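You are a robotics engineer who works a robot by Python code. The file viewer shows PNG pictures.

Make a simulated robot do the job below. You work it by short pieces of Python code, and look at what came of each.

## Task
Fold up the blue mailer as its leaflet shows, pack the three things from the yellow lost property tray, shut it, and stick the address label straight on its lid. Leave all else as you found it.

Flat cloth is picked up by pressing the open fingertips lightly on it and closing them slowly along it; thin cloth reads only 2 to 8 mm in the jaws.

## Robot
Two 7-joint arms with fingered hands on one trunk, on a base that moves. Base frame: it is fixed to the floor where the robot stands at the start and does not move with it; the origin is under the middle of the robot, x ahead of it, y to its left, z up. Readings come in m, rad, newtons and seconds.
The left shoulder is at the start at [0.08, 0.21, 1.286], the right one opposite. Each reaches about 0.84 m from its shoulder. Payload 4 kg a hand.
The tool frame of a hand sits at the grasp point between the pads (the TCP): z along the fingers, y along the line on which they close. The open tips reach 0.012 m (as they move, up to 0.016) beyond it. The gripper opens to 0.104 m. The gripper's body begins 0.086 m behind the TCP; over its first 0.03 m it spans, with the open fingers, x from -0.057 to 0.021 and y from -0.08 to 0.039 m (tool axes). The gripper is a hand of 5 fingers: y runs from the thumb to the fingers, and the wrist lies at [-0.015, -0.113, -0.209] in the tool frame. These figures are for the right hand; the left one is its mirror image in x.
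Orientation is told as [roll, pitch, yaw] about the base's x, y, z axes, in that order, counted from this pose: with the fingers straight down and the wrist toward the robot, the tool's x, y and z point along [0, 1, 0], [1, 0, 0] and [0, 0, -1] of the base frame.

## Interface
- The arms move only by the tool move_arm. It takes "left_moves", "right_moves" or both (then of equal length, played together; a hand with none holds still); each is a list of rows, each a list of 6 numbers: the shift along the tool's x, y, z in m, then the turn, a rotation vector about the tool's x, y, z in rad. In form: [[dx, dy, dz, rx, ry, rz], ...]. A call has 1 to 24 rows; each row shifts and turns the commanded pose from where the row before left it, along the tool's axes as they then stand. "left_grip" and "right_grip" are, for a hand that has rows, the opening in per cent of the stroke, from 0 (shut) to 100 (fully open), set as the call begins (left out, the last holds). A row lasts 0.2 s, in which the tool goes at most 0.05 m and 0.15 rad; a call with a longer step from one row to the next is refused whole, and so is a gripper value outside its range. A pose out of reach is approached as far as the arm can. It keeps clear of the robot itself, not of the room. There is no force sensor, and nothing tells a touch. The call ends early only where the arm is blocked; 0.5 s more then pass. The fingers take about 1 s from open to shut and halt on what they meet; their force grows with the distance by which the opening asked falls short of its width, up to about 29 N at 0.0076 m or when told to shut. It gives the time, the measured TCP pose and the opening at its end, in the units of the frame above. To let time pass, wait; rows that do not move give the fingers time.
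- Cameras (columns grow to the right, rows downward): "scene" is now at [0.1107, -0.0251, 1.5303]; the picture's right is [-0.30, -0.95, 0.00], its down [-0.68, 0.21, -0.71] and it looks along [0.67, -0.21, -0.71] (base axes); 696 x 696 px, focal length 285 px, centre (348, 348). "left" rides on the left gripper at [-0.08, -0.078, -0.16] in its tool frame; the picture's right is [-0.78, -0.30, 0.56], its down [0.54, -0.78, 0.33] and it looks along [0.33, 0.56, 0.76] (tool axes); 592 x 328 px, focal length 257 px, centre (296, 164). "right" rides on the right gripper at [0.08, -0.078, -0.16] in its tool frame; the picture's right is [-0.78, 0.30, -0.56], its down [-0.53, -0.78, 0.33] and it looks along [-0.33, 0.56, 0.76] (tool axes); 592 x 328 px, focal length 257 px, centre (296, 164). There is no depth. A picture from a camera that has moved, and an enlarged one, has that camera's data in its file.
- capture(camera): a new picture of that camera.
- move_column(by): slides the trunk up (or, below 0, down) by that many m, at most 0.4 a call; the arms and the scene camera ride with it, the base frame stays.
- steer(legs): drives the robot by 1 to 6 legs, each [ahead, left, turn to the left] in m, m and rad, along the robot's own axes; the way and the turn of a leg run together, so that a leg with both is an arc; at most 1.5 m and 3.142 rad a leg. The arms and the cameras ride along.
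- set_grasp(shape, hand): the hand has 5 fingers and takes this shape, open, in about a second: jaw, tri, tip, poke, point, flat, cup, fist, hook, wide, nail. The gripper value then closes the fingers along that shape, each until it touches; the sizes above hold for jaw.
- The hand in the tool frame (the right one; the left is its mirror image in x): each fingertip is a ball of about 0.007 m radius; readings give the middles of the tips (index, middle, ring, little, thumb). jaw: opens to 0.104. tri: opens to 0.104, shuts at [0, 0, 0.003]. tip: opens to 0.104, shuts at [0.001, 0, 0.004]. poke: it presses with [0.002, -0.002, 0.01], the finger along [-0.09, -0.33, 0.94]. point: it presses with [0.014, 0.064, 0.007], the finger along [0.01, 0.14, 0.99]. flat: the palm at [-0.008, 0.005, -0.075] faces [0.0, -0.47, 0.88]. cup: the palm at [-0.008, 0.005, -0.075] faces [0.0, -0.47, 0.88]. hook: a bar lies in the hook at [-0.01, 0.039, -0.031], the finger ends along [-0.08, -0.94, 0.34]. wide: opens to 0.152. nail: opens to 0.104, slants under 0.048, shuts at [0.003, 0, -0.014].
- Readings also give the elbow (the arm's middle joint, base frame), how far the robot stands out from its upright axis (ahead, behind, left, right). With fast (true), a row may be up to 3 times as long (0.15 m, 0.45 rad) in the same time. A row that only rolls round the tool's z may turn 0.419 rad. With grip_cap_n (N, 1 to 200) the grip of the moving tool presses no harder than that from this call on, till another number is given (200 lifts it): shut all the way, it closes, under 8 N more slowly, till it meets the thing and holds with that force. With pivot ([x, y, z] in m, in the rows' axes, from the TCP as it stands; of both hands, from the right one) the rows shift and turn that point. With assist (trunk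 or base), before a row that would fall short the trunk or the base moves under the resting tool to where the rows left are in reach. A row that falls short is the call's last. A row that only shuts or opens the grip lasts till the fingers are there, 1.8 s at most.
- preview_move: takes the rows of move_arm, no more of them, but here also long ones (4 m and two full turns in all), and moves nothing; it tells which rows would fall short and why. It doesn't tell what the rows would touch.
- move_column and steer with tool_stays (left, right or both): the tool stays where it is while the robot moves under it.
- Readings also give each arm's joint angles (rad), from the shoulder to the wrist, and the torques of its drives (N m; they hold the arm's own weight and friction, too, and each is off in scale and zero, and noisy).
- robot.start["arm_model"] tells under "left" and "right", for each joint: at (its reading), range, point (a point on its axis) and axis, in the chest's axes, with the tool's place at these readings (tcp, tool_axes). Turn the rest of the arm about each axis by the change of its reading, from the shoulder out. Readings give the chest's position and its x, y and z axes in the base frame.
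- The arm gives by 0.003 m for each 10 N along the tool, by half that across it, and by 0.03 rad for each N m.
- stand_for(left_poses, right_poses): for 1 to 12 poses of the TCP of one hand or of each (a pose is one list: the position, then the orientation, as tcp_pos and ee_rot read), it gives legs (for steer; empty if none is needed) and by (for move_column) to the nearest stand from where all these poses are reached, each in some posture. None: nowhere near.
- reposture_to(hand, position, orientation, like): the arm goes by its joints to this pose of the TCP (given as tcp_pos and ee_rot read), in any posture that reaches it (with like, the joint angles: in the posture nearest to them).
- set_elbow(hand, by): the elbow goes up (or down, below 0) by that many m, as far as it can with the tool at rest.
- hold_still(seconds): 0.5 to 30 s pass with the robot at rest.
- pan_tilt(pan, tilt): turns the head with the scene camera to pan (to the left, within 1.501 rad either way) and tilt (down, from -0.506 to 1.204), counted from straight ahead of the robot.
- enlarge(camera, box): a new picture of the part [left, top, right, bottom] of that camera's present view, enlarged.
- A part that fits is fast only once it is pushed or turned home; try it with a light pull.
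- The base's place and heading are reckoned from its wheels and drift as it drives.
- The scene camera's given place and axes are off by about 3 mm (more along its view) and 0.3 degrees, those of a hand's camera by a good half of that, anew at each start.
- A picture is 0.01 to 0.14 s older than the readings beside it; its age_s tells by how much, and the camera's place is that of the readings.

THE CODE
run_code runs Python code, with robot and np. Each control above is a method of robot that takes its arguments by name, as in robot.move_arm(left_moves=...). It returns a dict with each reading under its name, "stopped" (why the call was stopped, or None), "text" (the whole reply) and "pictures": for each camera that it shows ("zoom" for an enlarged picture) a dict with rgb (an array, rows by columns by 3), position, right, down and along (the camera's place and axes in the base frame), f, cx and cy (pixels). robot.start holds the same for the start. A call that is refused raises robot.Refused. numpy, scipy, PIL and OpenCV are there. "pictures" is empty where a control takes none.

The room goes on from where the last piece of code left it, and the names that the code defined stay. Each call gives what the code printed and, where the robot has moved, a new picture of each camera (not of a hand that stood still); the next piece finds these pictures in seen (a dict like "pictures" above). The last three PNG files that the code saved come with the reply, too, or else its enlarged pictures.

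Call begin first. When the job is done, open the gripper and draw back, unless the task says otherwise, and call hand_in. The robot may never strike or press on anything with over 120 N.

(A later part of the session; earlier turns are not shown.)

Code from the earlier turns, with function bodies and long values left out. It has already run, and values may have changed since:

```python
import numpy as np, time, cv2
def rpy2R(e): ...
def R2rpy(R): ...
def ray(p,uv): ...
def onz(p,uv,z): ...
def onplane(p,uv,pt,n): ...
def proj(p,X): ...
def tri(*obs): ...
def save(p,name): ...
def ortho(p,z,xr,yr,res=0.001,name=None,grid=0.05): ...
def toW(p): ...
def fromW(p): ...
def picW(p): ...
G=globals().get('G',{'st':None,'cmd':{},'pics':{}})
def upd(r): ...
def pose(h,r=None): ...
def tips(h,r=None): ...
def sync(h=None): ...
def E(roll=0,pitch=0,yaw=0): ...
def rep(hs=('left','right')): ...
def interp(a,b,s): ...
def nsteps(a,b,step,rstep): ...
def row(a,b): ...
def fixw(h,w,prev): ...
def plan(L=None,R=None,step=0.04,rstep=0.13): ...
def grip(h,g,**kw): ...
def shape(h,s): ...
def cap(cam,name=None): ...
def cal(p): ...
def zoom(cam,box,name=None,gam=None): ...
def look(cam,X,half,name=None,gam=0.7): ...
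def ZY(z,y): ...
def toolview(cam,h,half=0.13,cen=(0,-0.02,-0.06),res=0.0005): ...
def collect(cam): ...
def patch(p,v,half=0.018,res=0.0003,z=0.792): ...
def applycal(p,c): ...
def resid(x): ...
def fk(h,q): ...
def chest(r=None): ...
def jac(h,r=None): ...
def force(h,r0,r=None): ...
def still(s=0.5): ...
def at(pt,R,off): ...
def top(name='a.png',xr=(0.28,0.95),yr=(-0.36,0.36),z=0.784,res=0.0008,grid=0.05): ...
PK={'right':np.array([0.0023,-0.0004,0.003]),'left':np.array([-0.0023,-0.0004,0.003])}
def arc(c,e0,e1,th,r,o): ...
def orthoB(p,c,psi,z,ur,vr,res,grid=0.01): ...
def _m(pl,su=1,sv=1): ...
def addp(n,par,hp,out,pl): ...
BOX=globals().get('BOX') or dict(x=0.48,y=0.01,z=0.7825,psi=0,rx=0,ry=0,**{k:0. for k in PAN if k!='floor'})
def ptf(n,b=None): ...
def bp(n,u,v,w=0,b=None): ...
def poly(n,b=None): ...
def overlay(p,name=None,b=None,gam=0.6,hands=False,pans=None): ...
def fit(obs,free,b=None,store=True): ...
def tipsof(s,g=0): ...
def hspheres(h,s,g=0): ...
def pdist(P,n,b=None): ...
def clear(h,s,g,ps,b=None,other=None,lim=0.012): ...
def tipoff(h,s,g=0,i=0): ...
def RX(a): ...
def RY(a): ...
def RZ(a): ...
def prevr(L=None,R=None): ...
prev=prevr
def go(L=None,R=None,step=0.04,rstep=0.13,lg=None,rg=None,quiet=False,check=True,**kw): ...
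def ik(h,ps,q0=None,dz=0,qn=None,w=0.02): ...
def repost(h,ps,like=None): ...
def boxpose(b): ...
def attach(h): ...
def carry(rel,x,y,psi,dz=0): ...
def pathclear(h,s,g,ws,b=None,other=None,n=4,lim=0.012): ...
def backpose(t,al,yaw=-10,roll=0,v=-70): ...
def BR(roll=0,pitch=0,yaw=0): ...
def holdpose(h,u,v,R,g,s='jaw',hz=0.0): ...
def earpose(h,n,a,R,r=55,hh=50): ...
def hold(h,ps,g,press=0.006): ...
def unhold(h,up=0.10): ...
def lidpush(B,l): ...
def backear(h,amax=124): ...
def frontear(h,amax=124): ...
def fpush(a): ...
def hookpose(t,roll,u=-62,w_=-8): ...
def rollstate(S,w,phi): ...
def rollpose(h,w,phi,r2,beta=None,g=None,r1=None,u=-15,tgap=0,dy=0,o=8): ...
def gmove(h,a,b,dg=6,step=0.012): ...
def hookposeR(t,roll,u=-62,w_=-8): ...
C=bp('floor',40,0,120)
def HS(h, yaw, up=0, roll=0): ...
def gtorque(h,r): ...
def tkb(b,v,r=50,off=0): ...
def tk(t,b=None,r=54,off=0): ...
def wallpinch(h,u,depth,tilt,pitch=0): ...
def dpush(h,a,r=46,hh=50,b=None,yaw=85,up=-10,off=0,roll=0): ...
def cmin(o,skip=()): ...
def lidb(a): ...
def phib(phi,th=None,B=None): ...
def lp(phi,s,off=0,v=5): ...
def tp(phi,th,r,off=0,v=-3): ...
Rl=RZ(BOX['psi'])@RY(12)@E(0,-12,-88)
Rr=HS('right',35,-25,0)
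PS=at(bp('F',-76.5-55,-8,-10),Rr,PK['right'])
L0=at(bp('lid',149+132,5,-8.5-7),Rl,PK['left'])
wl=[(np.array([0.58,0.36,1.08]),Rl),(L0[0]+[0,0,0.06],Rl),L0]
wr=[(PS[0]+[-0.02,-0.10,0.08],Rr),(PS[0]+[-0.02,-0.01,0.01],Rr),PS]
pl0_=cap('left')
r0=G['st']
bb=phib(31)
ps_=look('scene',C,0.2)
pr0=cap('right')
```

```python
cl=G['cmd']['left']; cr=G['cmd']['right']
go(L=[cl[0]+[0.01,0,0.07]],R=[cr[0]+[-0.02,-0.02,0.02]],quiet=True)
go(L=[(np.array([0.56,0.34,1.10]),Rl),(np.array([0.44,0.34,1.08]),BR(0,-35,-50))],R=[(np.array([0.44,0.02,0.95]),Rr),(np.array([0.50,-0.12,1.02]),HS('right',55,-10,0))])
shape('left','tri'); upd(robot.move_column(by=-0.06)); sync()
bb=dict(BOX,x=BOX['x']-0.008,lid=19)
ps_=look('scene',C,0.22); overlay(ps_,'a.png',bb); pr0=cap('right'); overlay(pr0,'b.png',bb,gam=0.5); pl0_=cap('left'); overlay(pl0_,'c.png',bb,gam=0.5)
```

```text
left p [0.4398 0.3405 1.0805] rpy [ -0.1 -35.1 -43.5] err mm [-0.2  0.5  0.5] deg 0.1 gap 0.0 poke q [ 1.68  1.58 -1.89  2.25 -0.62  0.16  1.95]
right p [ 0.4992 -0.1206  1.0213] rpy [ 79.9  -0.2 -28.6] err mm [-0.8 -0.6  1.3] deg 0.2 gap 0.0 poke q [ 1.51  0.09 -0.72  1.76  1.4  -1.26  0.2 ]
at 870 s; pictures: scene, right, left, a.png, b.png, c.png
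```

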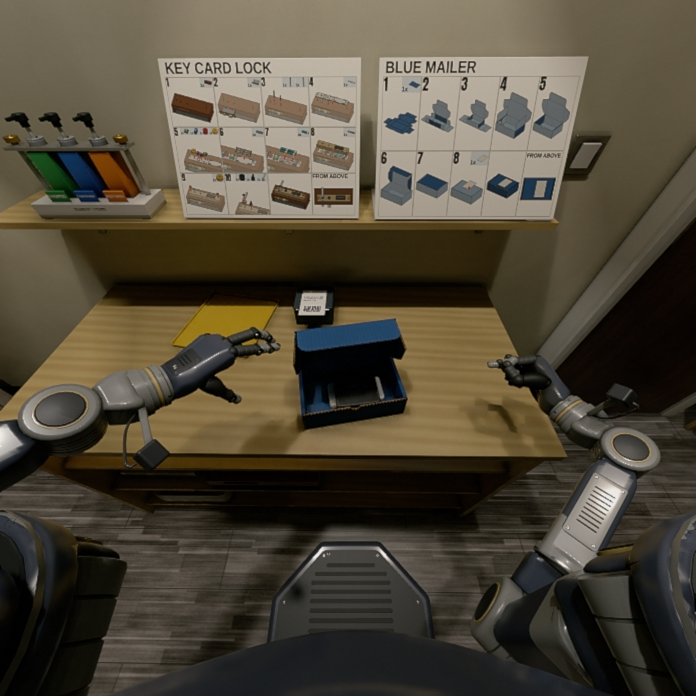

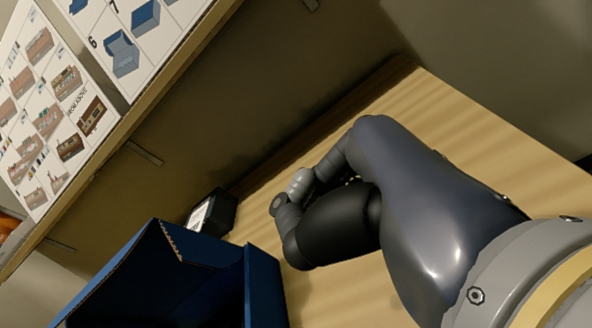

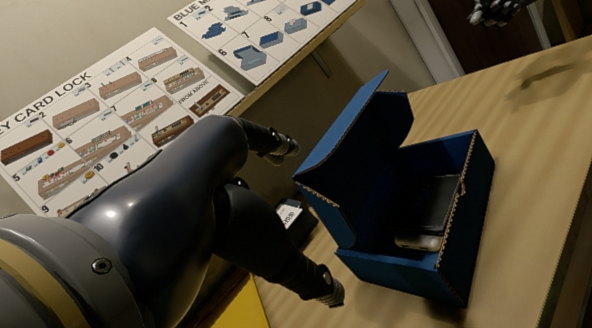

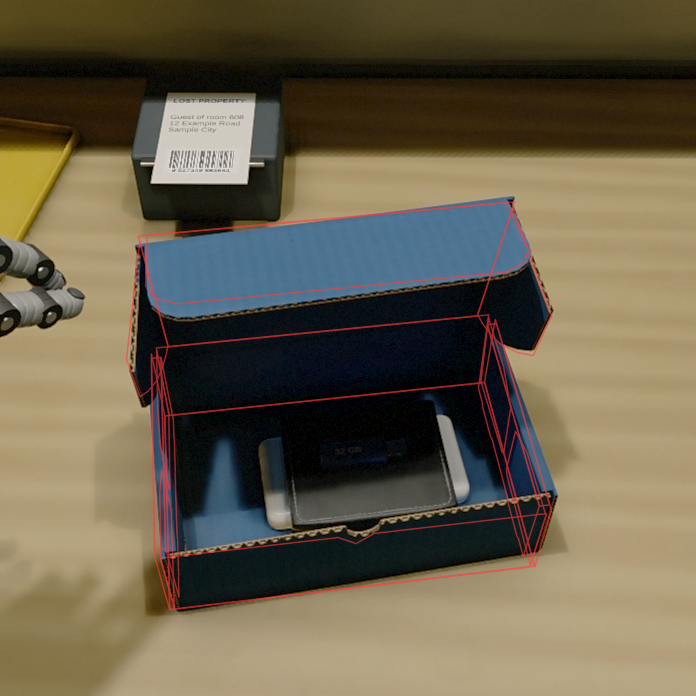

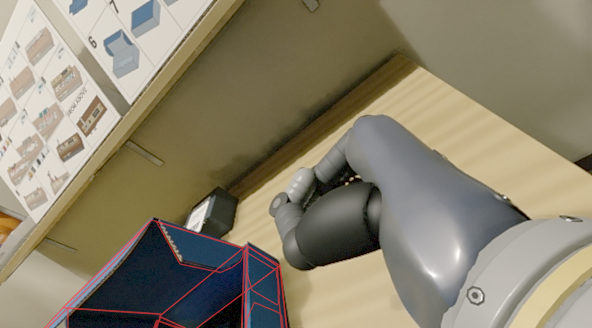

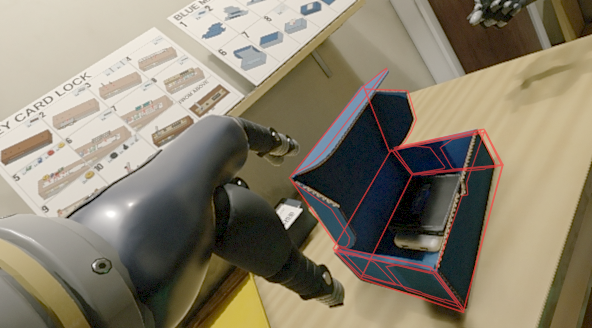

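```python
print(G['st']['right_fingertips'])
obs=[(ps_,'F',-149.5,117.3,(168,556)),(ps_,'F',-149.5,-117.3,(551,493)),(ps_,'F',-139,0,(362,534)),(ps_,'dR',269,-172.5,(553,310)),(ps_,'dR',213,-172.5,(535,349)),(ps_,'dL',269,172.5,(131,372)),(ps_,'dL',213,172.5,(143,406)),(ps_,'lid',298.5,-109,(513,200)),(ps_,'lid',298.5,109,(138,247)),(ps_,'tuck',365,-87,(505,275)),(ps_,'tuck',365,87,(178,319)),
(pl0_,'dL',269,172.5,(339,205)),(pl0_,'tuck',358,-99,(387,70)),(pr0,'dR',269,-172.5,(182,260))]
fit(obs,['x','y','psi','lid','tuck','dR','dL','F'],b=bb); overlay(ps_,'a.png')
shape('right','jaw'); grip('right',100,grip_cap_n=200); shape('right','poke'); print(G['st']['right_fingertips'])
```

```text
[[0.0041, -0.0099, -0.0012], [-0.0086, -0.0041, -0.0467], [-0.0245, -0.0068, -0.0547], [-0.0373, -0.0098, -0.062], [0.0164, 0.0048, -0.0373]]
{'x': 0.528, 'y': 0.1717, 'psi': 9.3, 'lid': 18.9, 'tuck': 68.0, 'dR': 75.2, 'dL': 80.0, 'F': 96.3} res mm [0.3 2.1 0.3 0.6 0.9 1.  1.8 1.4 1.1 1.6 2.6 2.3 0.3 0.3]
[[0.0021, 0.0033, 0.0039], [-0.0094, -0.0033, -0.0417], [-0.0254, -0.0065, -0.0519], [-0.0393, -0.0083, -0.0552], [0.0106, -0.0005, -0.0391]]
at 873 s; pictures: scene, a.png
```

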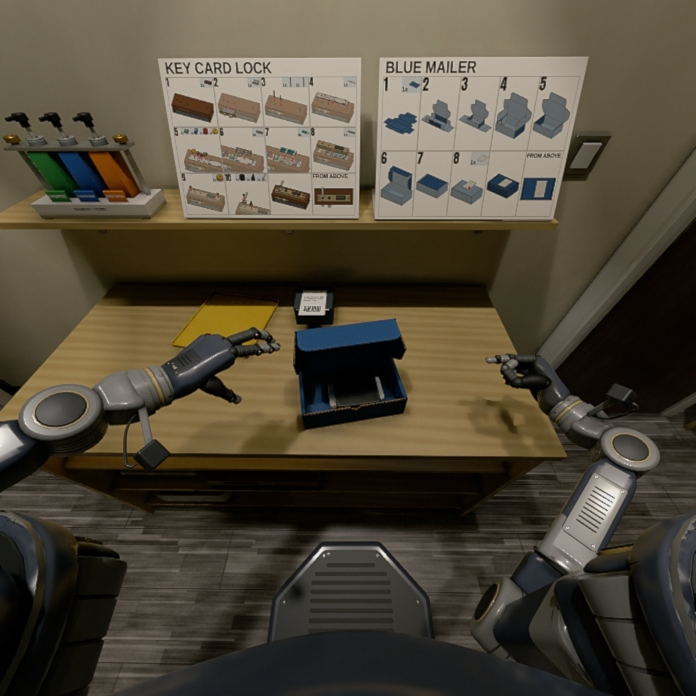

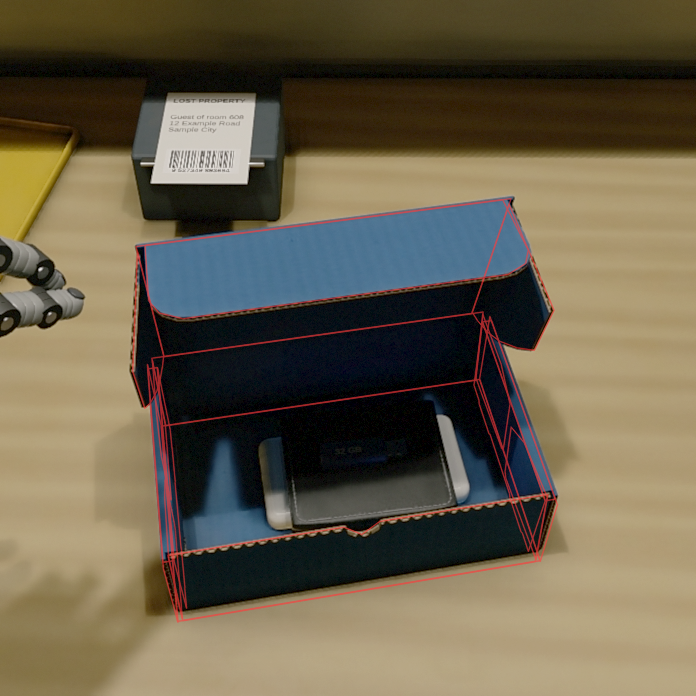

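```python
obs2=obs+[(ps_,'floor',-77,120.5,(178,611)),(ps_,'floor',-77,-120.5,(543,553)),(pl0_,'floor',-77,120.5,(466,307)),(pl0_,'floor',-77,-120.5,(495,163)),(ps_,'SR',-77,-194,(557,491)),(ps_,'SL',-77,194,(160,556))]
fit(obs2,['x','y','psi','lid','tuck','dR','dL','F'],b=bb); overlay(ps_,'a.png')
PL=wallpinch('left',-42,17,32,-8); up_=-PL[1][:,2]
w0=(np.array([0.42,0.24,0.99]),RZ(BOX['psi'])@RY(-35)@E(0,-15,-65))
w1=(PL[0]+0.06*up_+[-0.03,0.06,0.03],PL[1]); w2=(PL[0]+0.05*up_,PL[1])
grip('left',28)
pathclear('left','tri',28,[G['cmd']['left'],w0,w1,w2,PL],other=('right','poke',0,G['cmd']['right']),lim=0.009)
for a in(110,122,132):
    P,b_=dpush('right',a,r=46,hh=60,yaw=90,up=-10); print(a,clear('right','poke',0,P,b_,('left','tri',5,PL),lim=0.02))
print(prev(L=[w0,w1,w2,PL]))
go(L=[w0,w1,w2])
pl0_=cap('left'); overlay(pl0_,'b.png',gam=0.5)
```

```text
{'x': 0.5347, 'y': 0.172, 'psi': 9.2, 'lid': 21.2, 'tuck': 65.2, 'dR': 76.0, 'dL': 79.7, 'F': 90.7} res mm [0.8 1.4 0.8 1.1 2.4 1.9 2.  0.9 0.2 2.1 3.5 4.3 1.2 3.6 0.7 3.1 1.7 1.9 2.9 2.5]
  seg 3 0.25 {'SR': 'f0tip 9', 'TR': 'f0tip 9'}
  seg 3 0.5 {'SR': 'f0tip 7', 'TR': 'f0tip 7'}
  seg 3 0.75 {'SR': 'f1tip 9', 'TR': 'f1tip 9'}
  seg 3 1.0 {'F': 'th 9'}
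110 {'dR': 'f0tip 1', 'other': 'th -11'}
122 {'lid': 'f1 14', 'SR': 'f2 19', 'TR': 'f2 19', 'dR': 'f0tip 1', 'other': 'th -14'}
132 {'lid': 'f1 6', 'eBR': 'f2 20', 'SR': 'f2 16', 'TR': 'f2 16', 'IR': 'f2 19', 'dR': 'f0tip 1', 'other': 'th -13'}
every row is in reach
left p [0.4842 0.0545 0.8781] rpy [ 32.2  -6.8 -84.8] err mm [-0.9  2.  -3.9] deg 0.2 gap 0.0273 tri q [ 0.04  1.7  -2.25  1.74  0.19 -0.57  1.15]
at 879 s; pictures: scene, left, a.png, b.png
```

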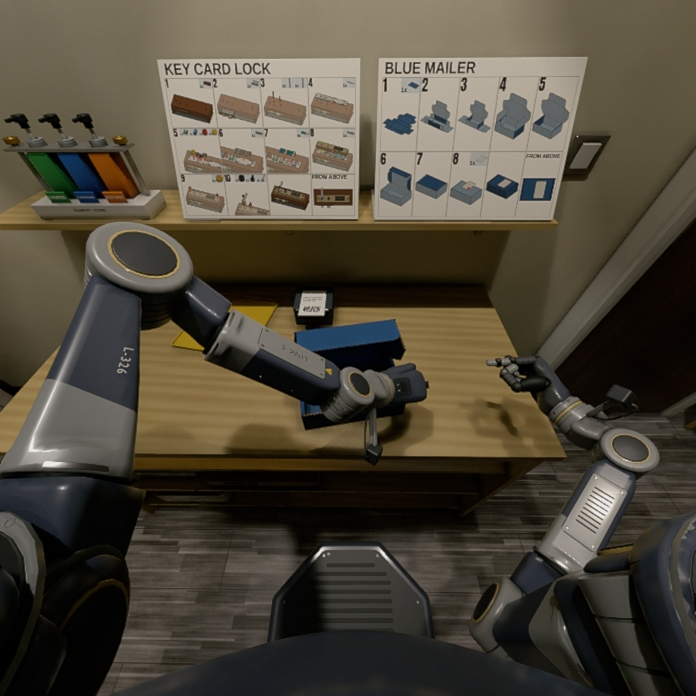

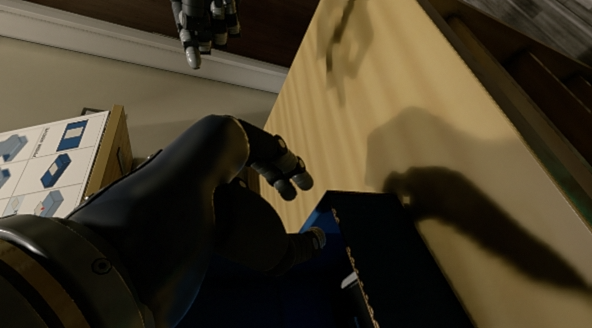

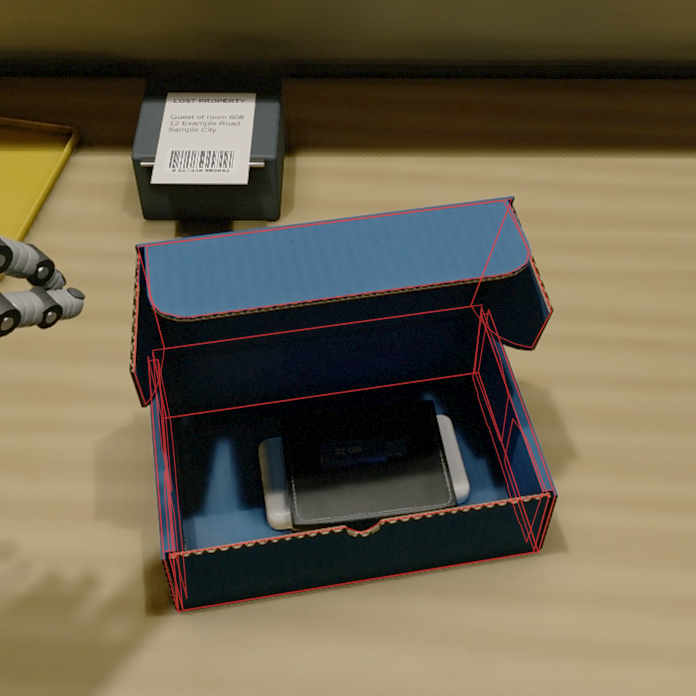

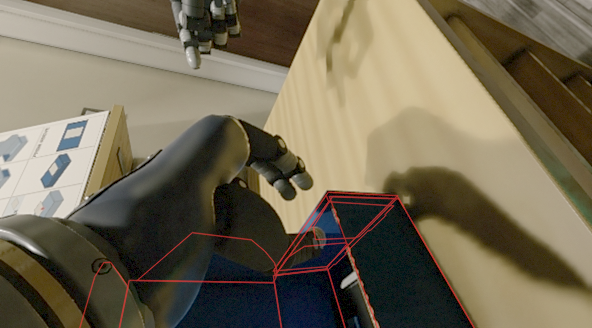

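```python
PL=wallpinch('left',-46,15,32,-8)
go(L=[PL],step=0.015,quiet=True); grip('left',0,grip_cap_n=20); rep(['left'])
def dp(h,a,b,r=46,hh=57,off=0): return dpush(h,a,r=r,hh=hh,b=b,yaw=90,up=-8,off=off)[0]
P0=dp('right',76,BOX,off=8)
go(R=[(P0[0]+[0.005,-0.04,0.005],P0[1])],quiet=True); go(R=[P0],step=0.015,quiet=True)
r0=G['st']
go(R=[dp('right',a,dict(BOX,lid=l)) for a,l in((78,21),(95,21),(110,20),(120,19),(127,18),(132,17))],step=0.006)
print(force('left',r0).round(1),force('right',r0).round(1),G['st']['right_fingertips'][0])
bb=dict(BOX,lid=17,dR=130)
ps_=look('scene',C,0.22); overlay(ps_,'a.png',bb); pr0=cap('right'); overlay(pr0,'b.png',bb,gam=0.45)
```

```text
left p [0.5084 0.0517 0.8388] rpy [ 32.2  -6.8 -84.8] err mm [ 0.3  2.6 -3.2] deg 0.2 gap 0.0042 tri q [ 0.04  1.58 -2.27  1.59  0.1  -0.5   1.16]
right p [0.5815 0.091  0.9022] rpy [82.2  0.3  9.5] err mm [0.9 0.9 1.9] deg 0.4 gap 0.0 poke q [ 0.74  0.52 -0.84  1.13  1.86 -1.08 -0.1 ]
[ 0.2 -3.  -1.8] [ 1.   3.3 -0.6] [0.0022, -0.0007, 0.0037]
at 888 s; pictures: scene, right, left, a.png, b.png
```

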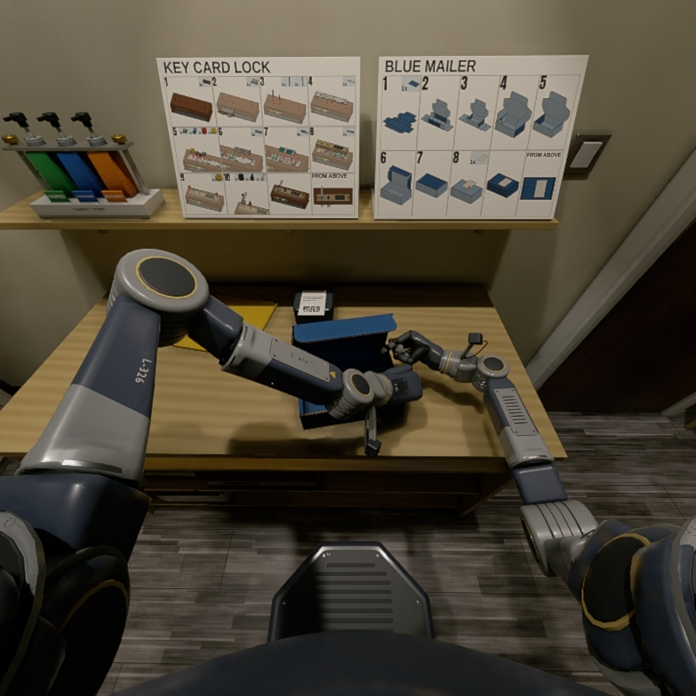

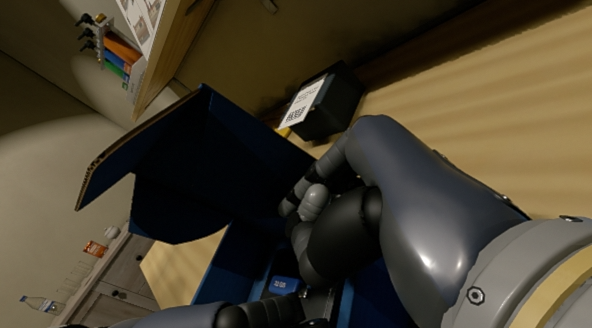

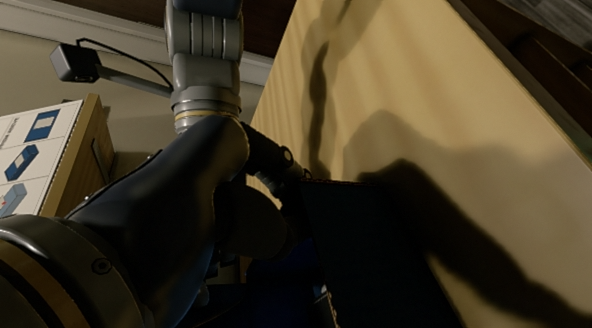

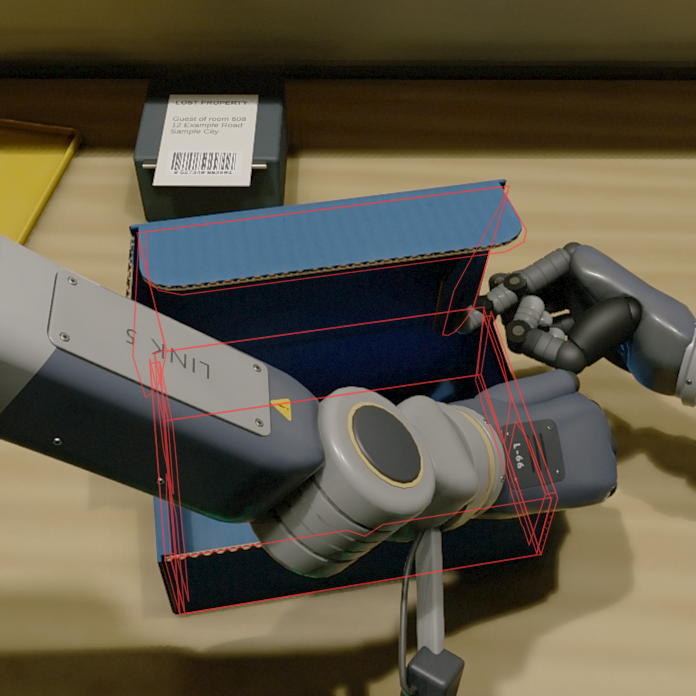

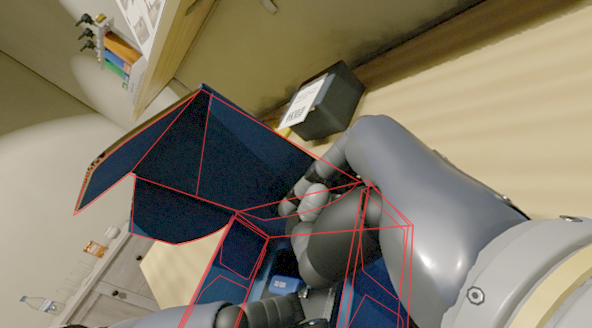

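```python
go(R=[dp('right',a,dict(BOX,lid=l)) for a,l in((120,18),(105,18),(90,18),(75,18))],step=0.008,quiet=True)
c=G['cmd']['right']; go(R=[c[0]+[0,-0.025,0.0]],quiet=True)
bb=dict(BOX,lid=18,dR=86,y=BOX['y']+0.002)
ps_=look('scene',bp('floor',20,-70,150),0.11); overlay(ps_,'a.png',bb,gam=0.45); pr0=cap('right'); overlay(pr0,'b.png',bb,gam=0.4)
```

```text
at 891 s; pictures: scene, right, a.png, b.png
```

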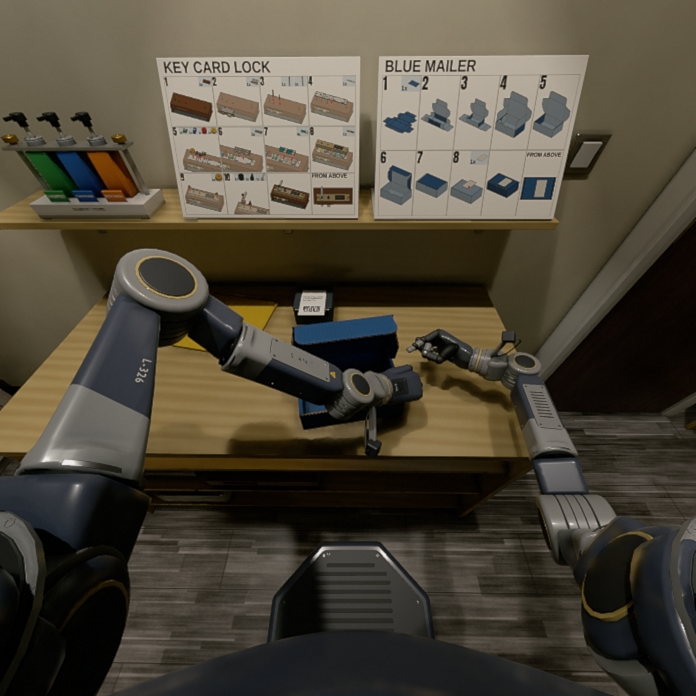

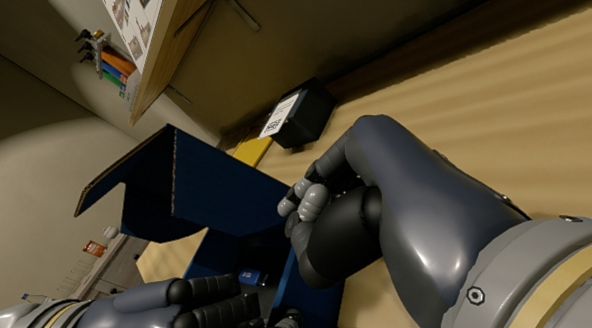

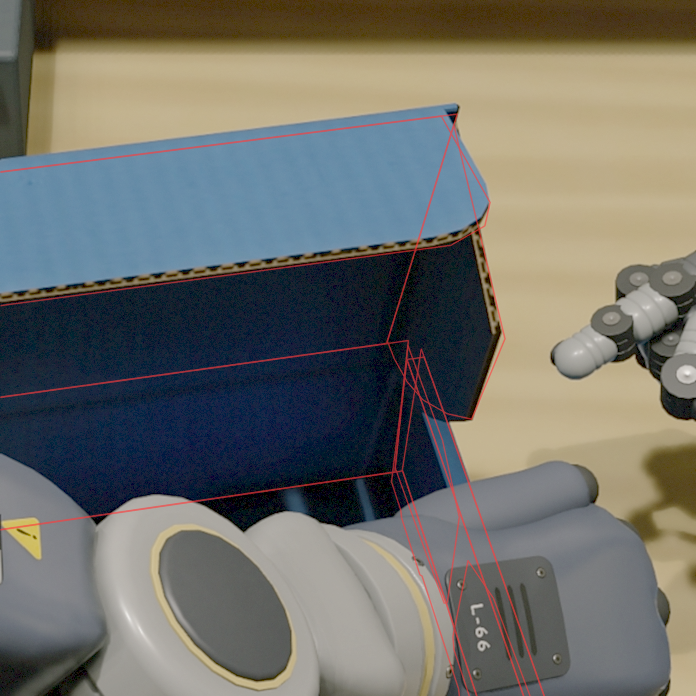

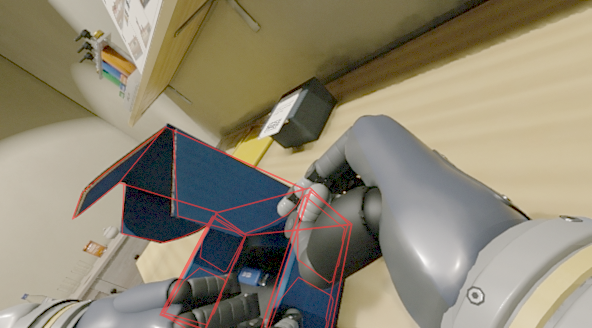

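```python
go(R=[(np.array([0.50,-0.10,0.98]),HS('right',60,-15,0))],quiet=True)
grip('left',28); up_=-PL[1][:,2]
go(L=[PL[0]+0.05*up_],step=0.02,quiet=True)
go(L=[PL[0]+0.06*up_+[-0.04,0.08,0.04],(np.array([0.44,0.42,1.00]),BR(0,-40,-45))],quiet=True)
shape('left','jaw'); shape('left','poke'); shape('right','tri'); grip('right',28)
go(L=[(np.array([0.51,0.46,0.97]),HS('left',-65,-15,0))]); print(G['st']['left_fingertips'])
bb=dict(BOX,lid=17.5,dR=87,y=BOX['y']+0.001)
ps_=look('scene',C,0.22); overlay(ps_,'a.png',bb); pr0=cap('right'); overlay(pr0,'b.png',bb,gam=0.5); pl0_=cap('left'); overlay(pl0_,'c.png',bb,gam=0.5)
```

```text
left p [0.5085 0.4598 0.9688] rpy [-74.9   0.4  34.5] err mm [-1.5 -0.2 -1.2] deg 0.5 gap 0.0 poke q [ 1.81  1.28 -2.12  1.91  1.01  0.18  1.48]
[[-0.0043, -0.0118, -0.0018], [0.0087, -0.0039, -0.0464], [0.0251, -0.0063, -0.0553], [0.0373, -0.0085, -0.0609], [-0.0167, 0.0064, -0.0374]]
at 907 s; pictures: scene, right, left, a.png, b.png, c.png
```

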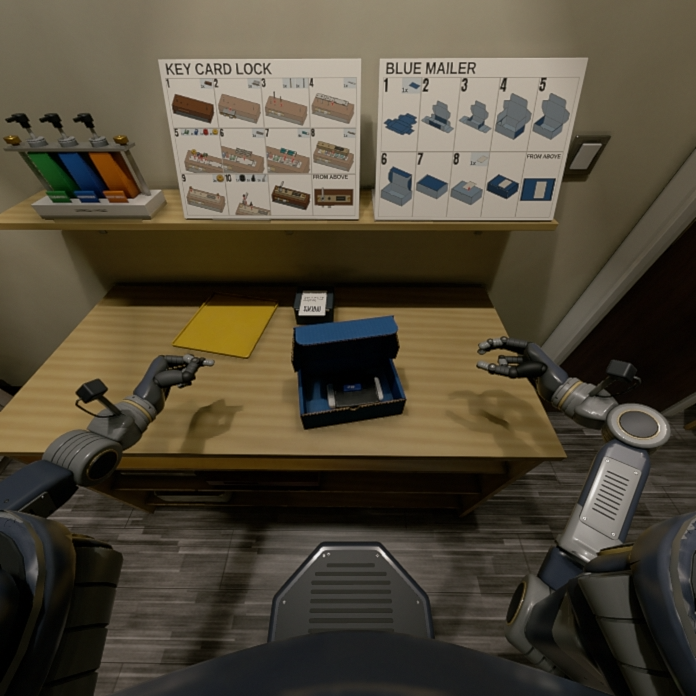

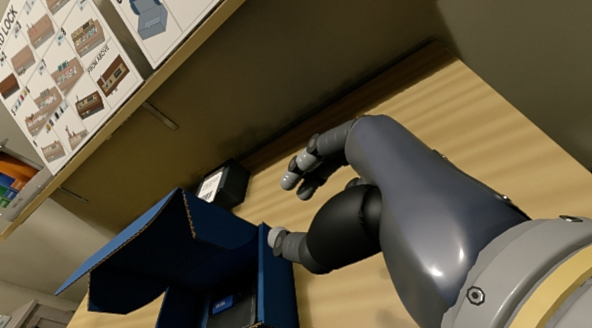

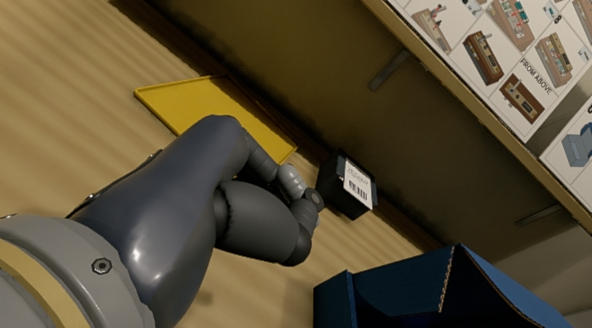

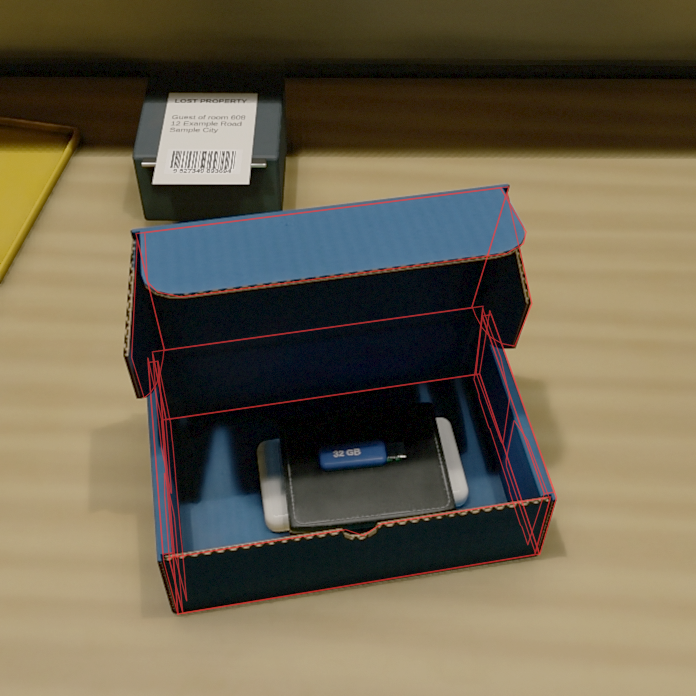

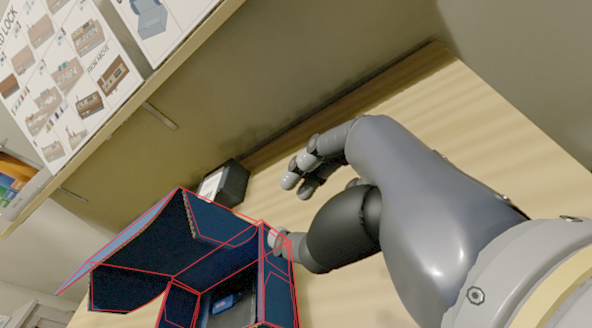

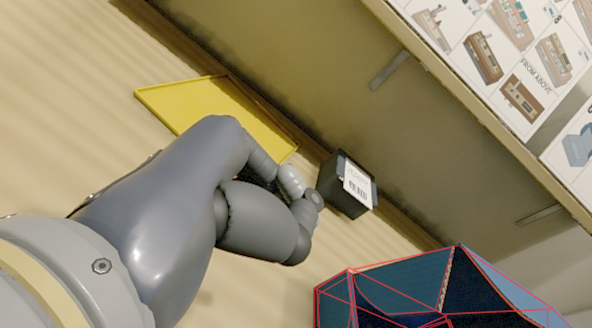

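```python
shape('left','jaw'); grip('left',100,grip_cap_n=200); shape('left','poke'); still(0.5); print(G['st']['left_fingertips'])
BOX.update(bb); BOX.update(y=BOX['y']+0.0005,dL=79)
PR=wallpinch('right',-46,15,32,-8); up_=-PR[1][:,2]
w0=(np.array([0.42,0.05,1.0]),RZ(BOX['psi'])@RY(-35)@E(0,-15,60))
w1=(PR[0]+0.06*up_+[-0.03,-0.06,0.03],PR[1]); w2=(PR[0]+0.05*up_,PR[1])
pathclear('right','tri',28,[G['cmd']['right'],w0,w1,w2,PR],other=('left','poke',0,G['cmd']['left']),lim=0.007)
print(prev(R=[w0,w1,w2,PR]))
go(R=[w0,w1,w2],rg=28)
pr0=cap('right'); overlay(pr0,'b.png',gam=0.5)
```

```text
[[-0.0016, 0.0015, 0.0033], [0.0089, -0.0042, -0.0467], [0.0244, -0.0063, -0.0547], [0.0375, -0.0089, -0.0619], [-0.0062, -0.0027, -0.0414]]
every row is in reach
right p [0.4451 0.2743 0.8861] rpy [-32.3  -6.9 103.5] err mm [-0.7  3.7  2.1] deg 0.1 gap 0.0267 tri q [ 0.39  0.51 -1.19  1.82  0.78 -1.08 -1.02]
at 916 s; pictures: scene, right, b.png
```

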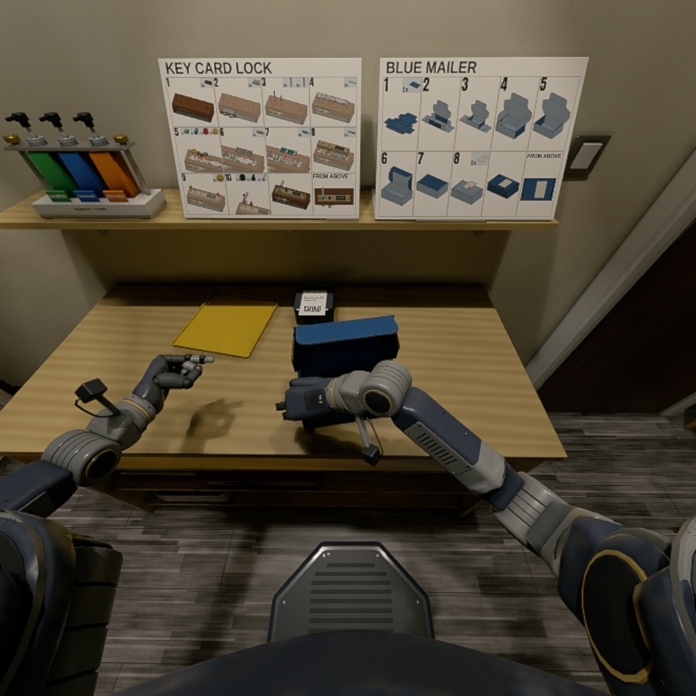

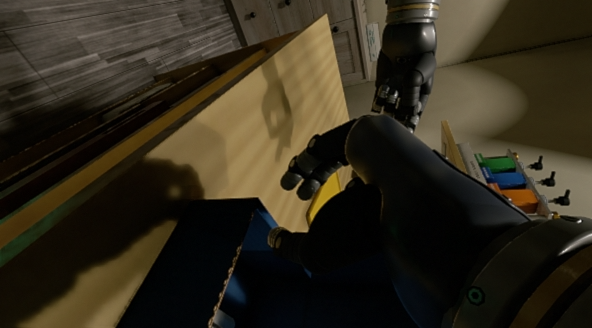

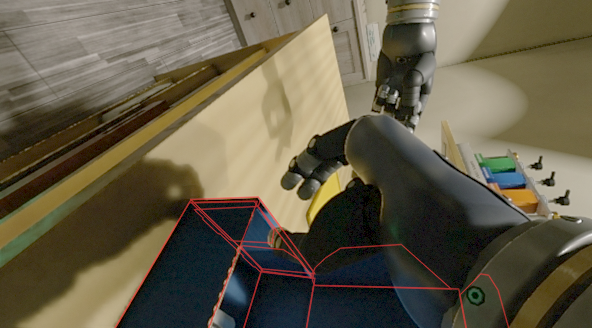

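```python
sync()
go(R=[PR],step=0.015,quiet=True); grip('right',0,grip_cap_n=20); rep(['right'])
P0=dp('left',78,BOX,off=8)
go(L=[(P0[0]+[0.0,0.04,0.005],P0[1])],quiet=True); go(L=[P0],step=0.015,quiet=True)
r0=G['st']
go(L=[dp('left',a,dict(BOX,lid=l)) for a,l in((80,17.5),(95,17.5),(110,17),(120,16.5),(127,15.5),(132,15))],step=0.006)
print(force('left',r0).round(1),force('right',r0).round(1),G['st']['left_fingertips'][0])
go(L=[dp('left',a,dict(BOX,lid=l)) for a,l in((120,16),(105,16),(90,16),(75,16))],step=0.008,quiet=True)
c=G['cmd']['left']; go(L=[c[0]+[0,0.025,0.0]],quiet=True)
bb=dict(BOX,lid=16.5,dL=87)
ps_=look('scene',bp('floor',20,70,150),0.11); overlay(ps_,'a.png',bb,gam=0.45); pl0_=cap('left'); overlay(pl0_,'b.png',bb,gam=0.4)
```

```text
right p [0.4707 0.2798 0.8427] rpy [-32.3  -6.9 103.4] err mm [ 0.1 -1.8  0.7] deg 0.2 gap 0.0043 tri q [ 0.37  0.52 -1.21  1.65  0.83 -0.94 -1.13]
left p [0.5538 0.2671 0.9017] rpy [-82.2  -0.2   8.9] err mm [-0.1  1.1 -0.3] deg 0.5 gap 0.0 poke q [ 1.13  1.11 -2.16  1.53  0.9   0.44  1.61]
[ 1.9 -4.2 -0.1] [-2.3  1.6 -1.2] [-0.002, -0.0026, 0.0033]
at 929 s; pictures: scene, right, left, a.png, b.png
```

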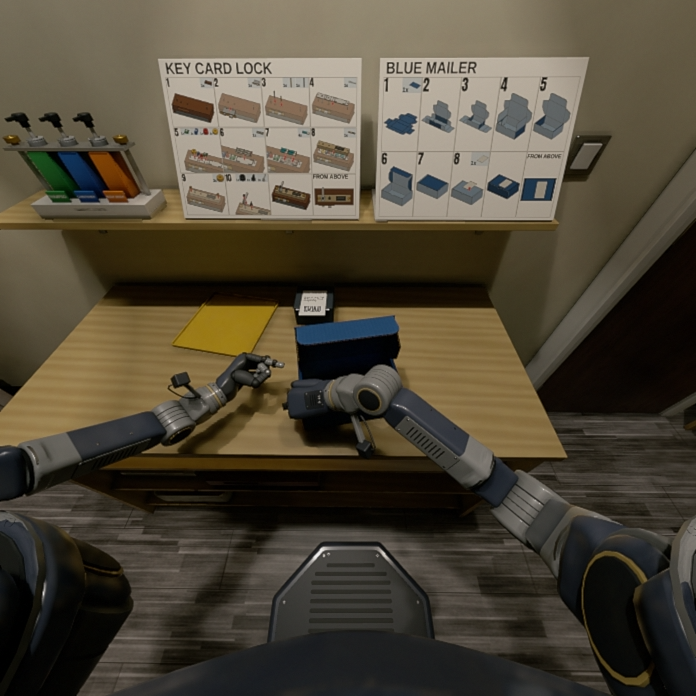

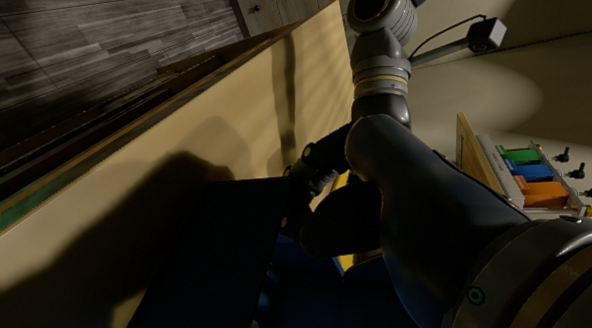

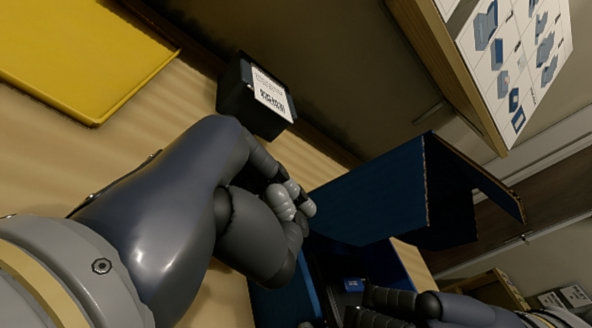

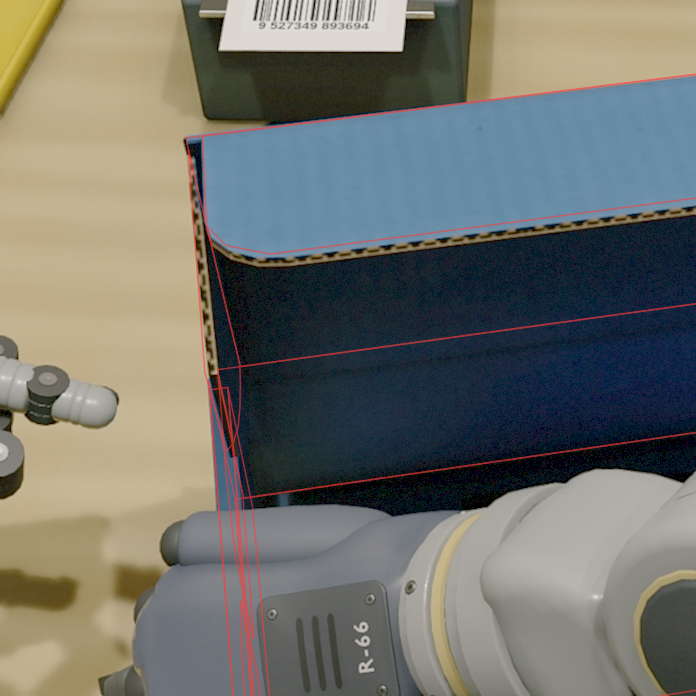

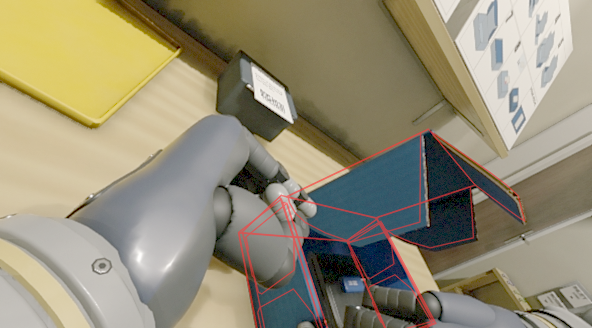

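```python
c=G['cmd']['left']; go(L=[c[0]+[0,0.04,0.02],(np.array([0.52,0.44,0.99]),HS('left',-65,-15,0))],quiet=True)
grip('right',28); up_=-PR[1][:,2]
go(R=[PR[0]+0.05*up_],step=0.02,quiet=True)
go(R=[PR[0]+0.06*up_+[-0.04,-0.08,0.04],(np.array([0.44,-0.05,0.98]),HS('right',50,-30,40))])
shape('right','jaw'); grip('right',100,grip_cap_n=200); shape('right','poke'); still(0.5); print(G['st']['right_fingertips'])
upd(robot.move_column(by=0.06)); sync()
BOX.update(lid=17.5,dL=89)
ps_=look('scene',C,0.22); overlay(ps_,'a.png'); pr0=cap('right'); overlay(pr0,'b.png',gam=0.5); pl0_=cap('left'); overlay(pl0_,'c.png',gam=0.5)
```

```text
right p [ 0.4402 -0.0533  0.9792] rpy [ 53.1 -33.9  -8. ] err mm [ 0.2 -3.3 -0.8] deg 0.1 gap 0.0278 tri q [ 1.61 -0.13 -0.7   2.01  1.4  -1.53 -0.5 ]
[[0.002, 0.0006, 0.003], [-0.0083, -0.0045, -0.047], [-0.0248, -0.0071, -0.055], [-0.0373, -0.0078, -0.062], [0.0057, -0.0026, -0.0415]]
at 942 s; pictures: scene, right, left, a.png, b.png, c.png
```

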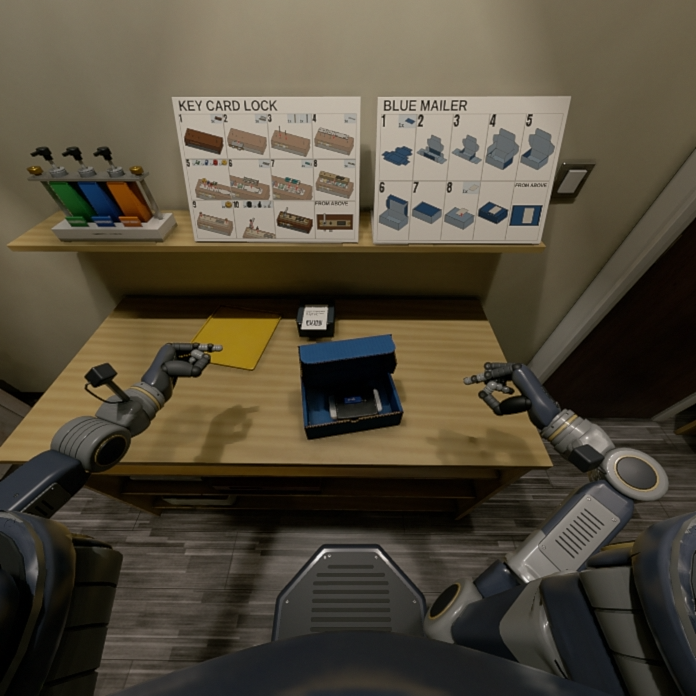

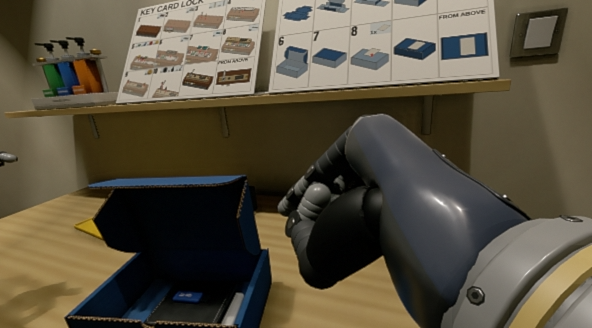

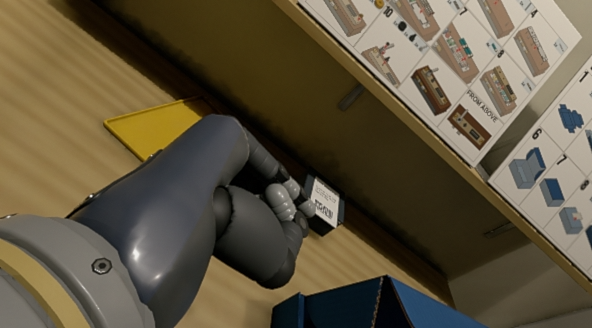

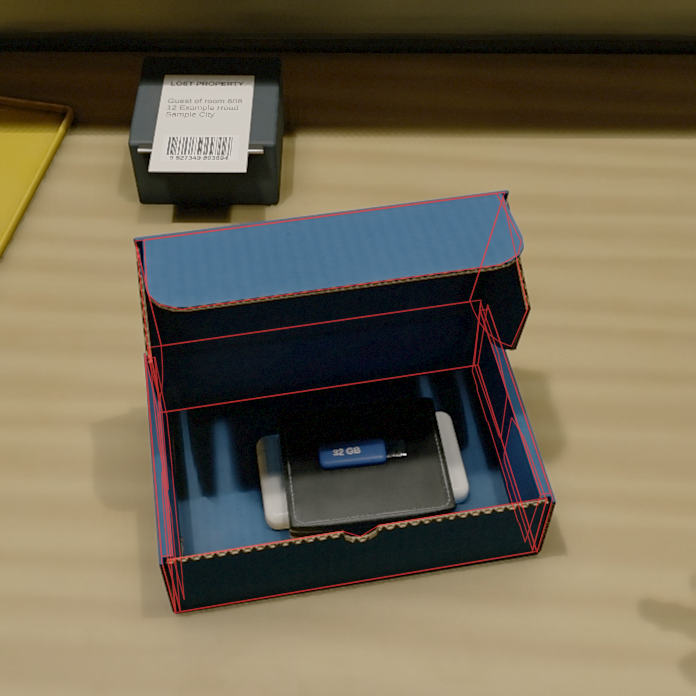

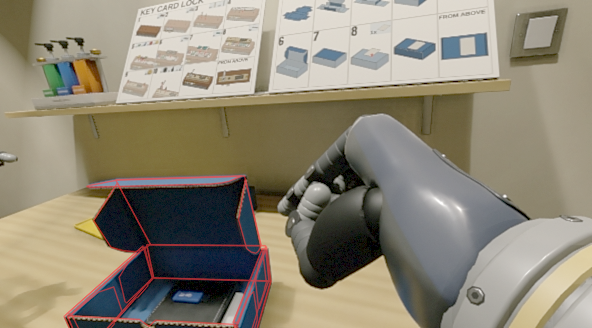

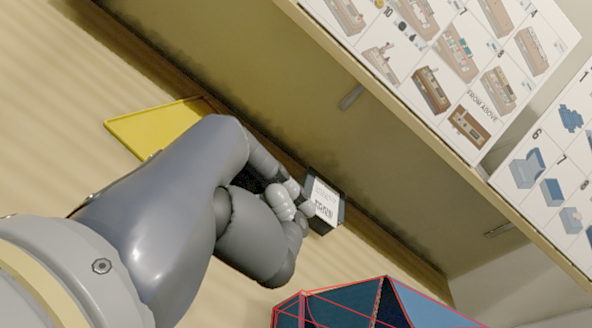

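```python
obs=[(ps_,'F',-149.5,117.3,(167,560)),(ps_,'F',-149.5,-117.3,(547,499)),(ps_,'F',-139,0,(360,540)),(ps_,'dR',269,-172.5,(529,308)),(ps_,'dR',213,-172.5,(515,349)),(ps_,'dL',269,172.5,(148,361)),(ps_,'lid',298.5,-109,(507,194)),(ps_,'lid',298.5,109,(136,241)),(ps_,'tuck',365,-87,(499,263)),(ps_,'tuck',365,87,(177,309)),
(ps_,'floor',-77,120.5,(176,613)),(ps_,'floor',-77,-120.5,(541,553)),(ps_,'SR',-77,-194,(553,497)),(ps_,'SL',-77,194,(160,560)),(pr0,'lid',298.5,-109,(246,176)),(pr0,'dR',269,-172.5,(238,216)),(pr0,'dL',269,172.5,(93,218)),(pr0,'SL',-77,194,(65,318))]
fit(obs,['x','y','psi','lid','tuck','dR','dL','F'])
def phib(phi,th=None,B=None):
    B=B or min(88,84.5+(phi-11)*0.25); return dict(BOX,B=B,lid=phi+90-B,tuck=th or BOX['tuck'])
Rl=RZ(BOX['psi'])@RY(10)@E(0,-12,-88)
Rr=HS('right',30,-25,0); PS=at(bp('F',-76.5-52,-8,-9),Rr,PK['right'])
L0=at(bp('lid',149+132,3,-8.5-7),Rl,PK['left'])
wl=[(np.array([0.58,0.36,1.08]),Rl),(L0[0]+[0,0,0.06],Rl),L0]
wr=[(PS[0]+[-0.0,-0.10,0.08],Rr),(PS[0]+[-0.02,-0.01,0.01],Rr),PS]
pathclear('left','poke',0,[G['cmd']['left']]+wl,lim=0.007); pathclear('right','poke',0,[G['cmd']['right']]+wr,lim=0.007)
print(prev(L=wl+[lp(20,131),lp(30,121),lp(45,92),lp(58,62)])); print(prev(R=wr+[tp(57,66,46),tp(57,106,40)]))
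```

```text
{'x': 0.5341, 'y': 0.1731, 'psi': 9.0, 'lid': 16.7, 'tuck': 66.5, 'dR': 86.8, 'dL': 87.5, 'F': 90.5} res mm [0.5 0.7 1.4 0.7 2.4 0.7 2.1 1.6 1.2 2.5 0.4 2.4 2.1 2.2 1.5 4.1 2.4 2.5]
  seg 2 0.75 {'F': 'f0tip 6'}
  seg 2 1.0 {'F': 'f0tip 1'}
every row is in reach
right hand would fall short: row 4, 5 (row 4: the arm would meet the robot's body; short by 0.05 m and 0.0 rad; another posture of the arm reaches the last pose; with assist the robot looks for a place from which the rows are in reach)
at 942 s; pictures: scene
```

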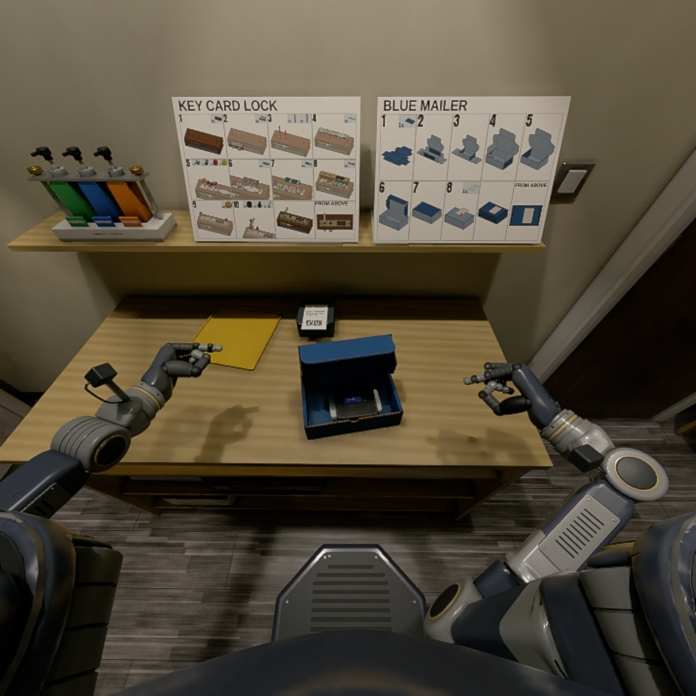

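```python
print(toW(G['st']['right_elbow']))
upd(robot.set_elbow(hand='right',by=0.12)); rep(['right']); print(toW(G['st']['right_elbow']))
for yaw,up,roll in((30,-25,0),(40,-25,0),(35,-28,20),(45,-28,20)):
    Rr=HS('right',yaw,up,roll); PS=at(bp('F',-76.5-52,-8,-9),Rr,PK['right'])
    wr=[(PS[0]+[-0.0,-0.10,0.08],Rr),(PS[0]+[-0.02,-0.01,0.01],Rr),PS]
    print(yaw,up,roll,prev(R=wr+[(PS[0]+[-0.06,0,0.0],Rr),tp(57,66,46,off=15),tp(57,106,40),tp(70,104,34)]))
```

```text
[0.0997 0.0177 0.9534]
right p [ 0.4401 -0.0526  1.0394] rpy [ 53.1 -33.8  -8. ] err mm [-0.2  1.1  0.8] deg 0.1 gap 0.0 poke q [-0.65 -0.43  1.19  2.01  1.74 -1.   -0.5 ]
[-0.0042 -0.1008  0.975 ]
30 -25 0 every row is in reach
40 -25 0 every row is in reach
35 -28 20 right hand would fall short: row 2, 3, 4, 5, 6, 7 (row 2: the arm would meet the robot's body; short by 0.03 m and 0.0 rad; another posture of the arm reaches the last pose; with assist the robot looks for a place from which the rows are in reach)
45 -28 20 every row is in reach
at 945 s; pictures: scene
```

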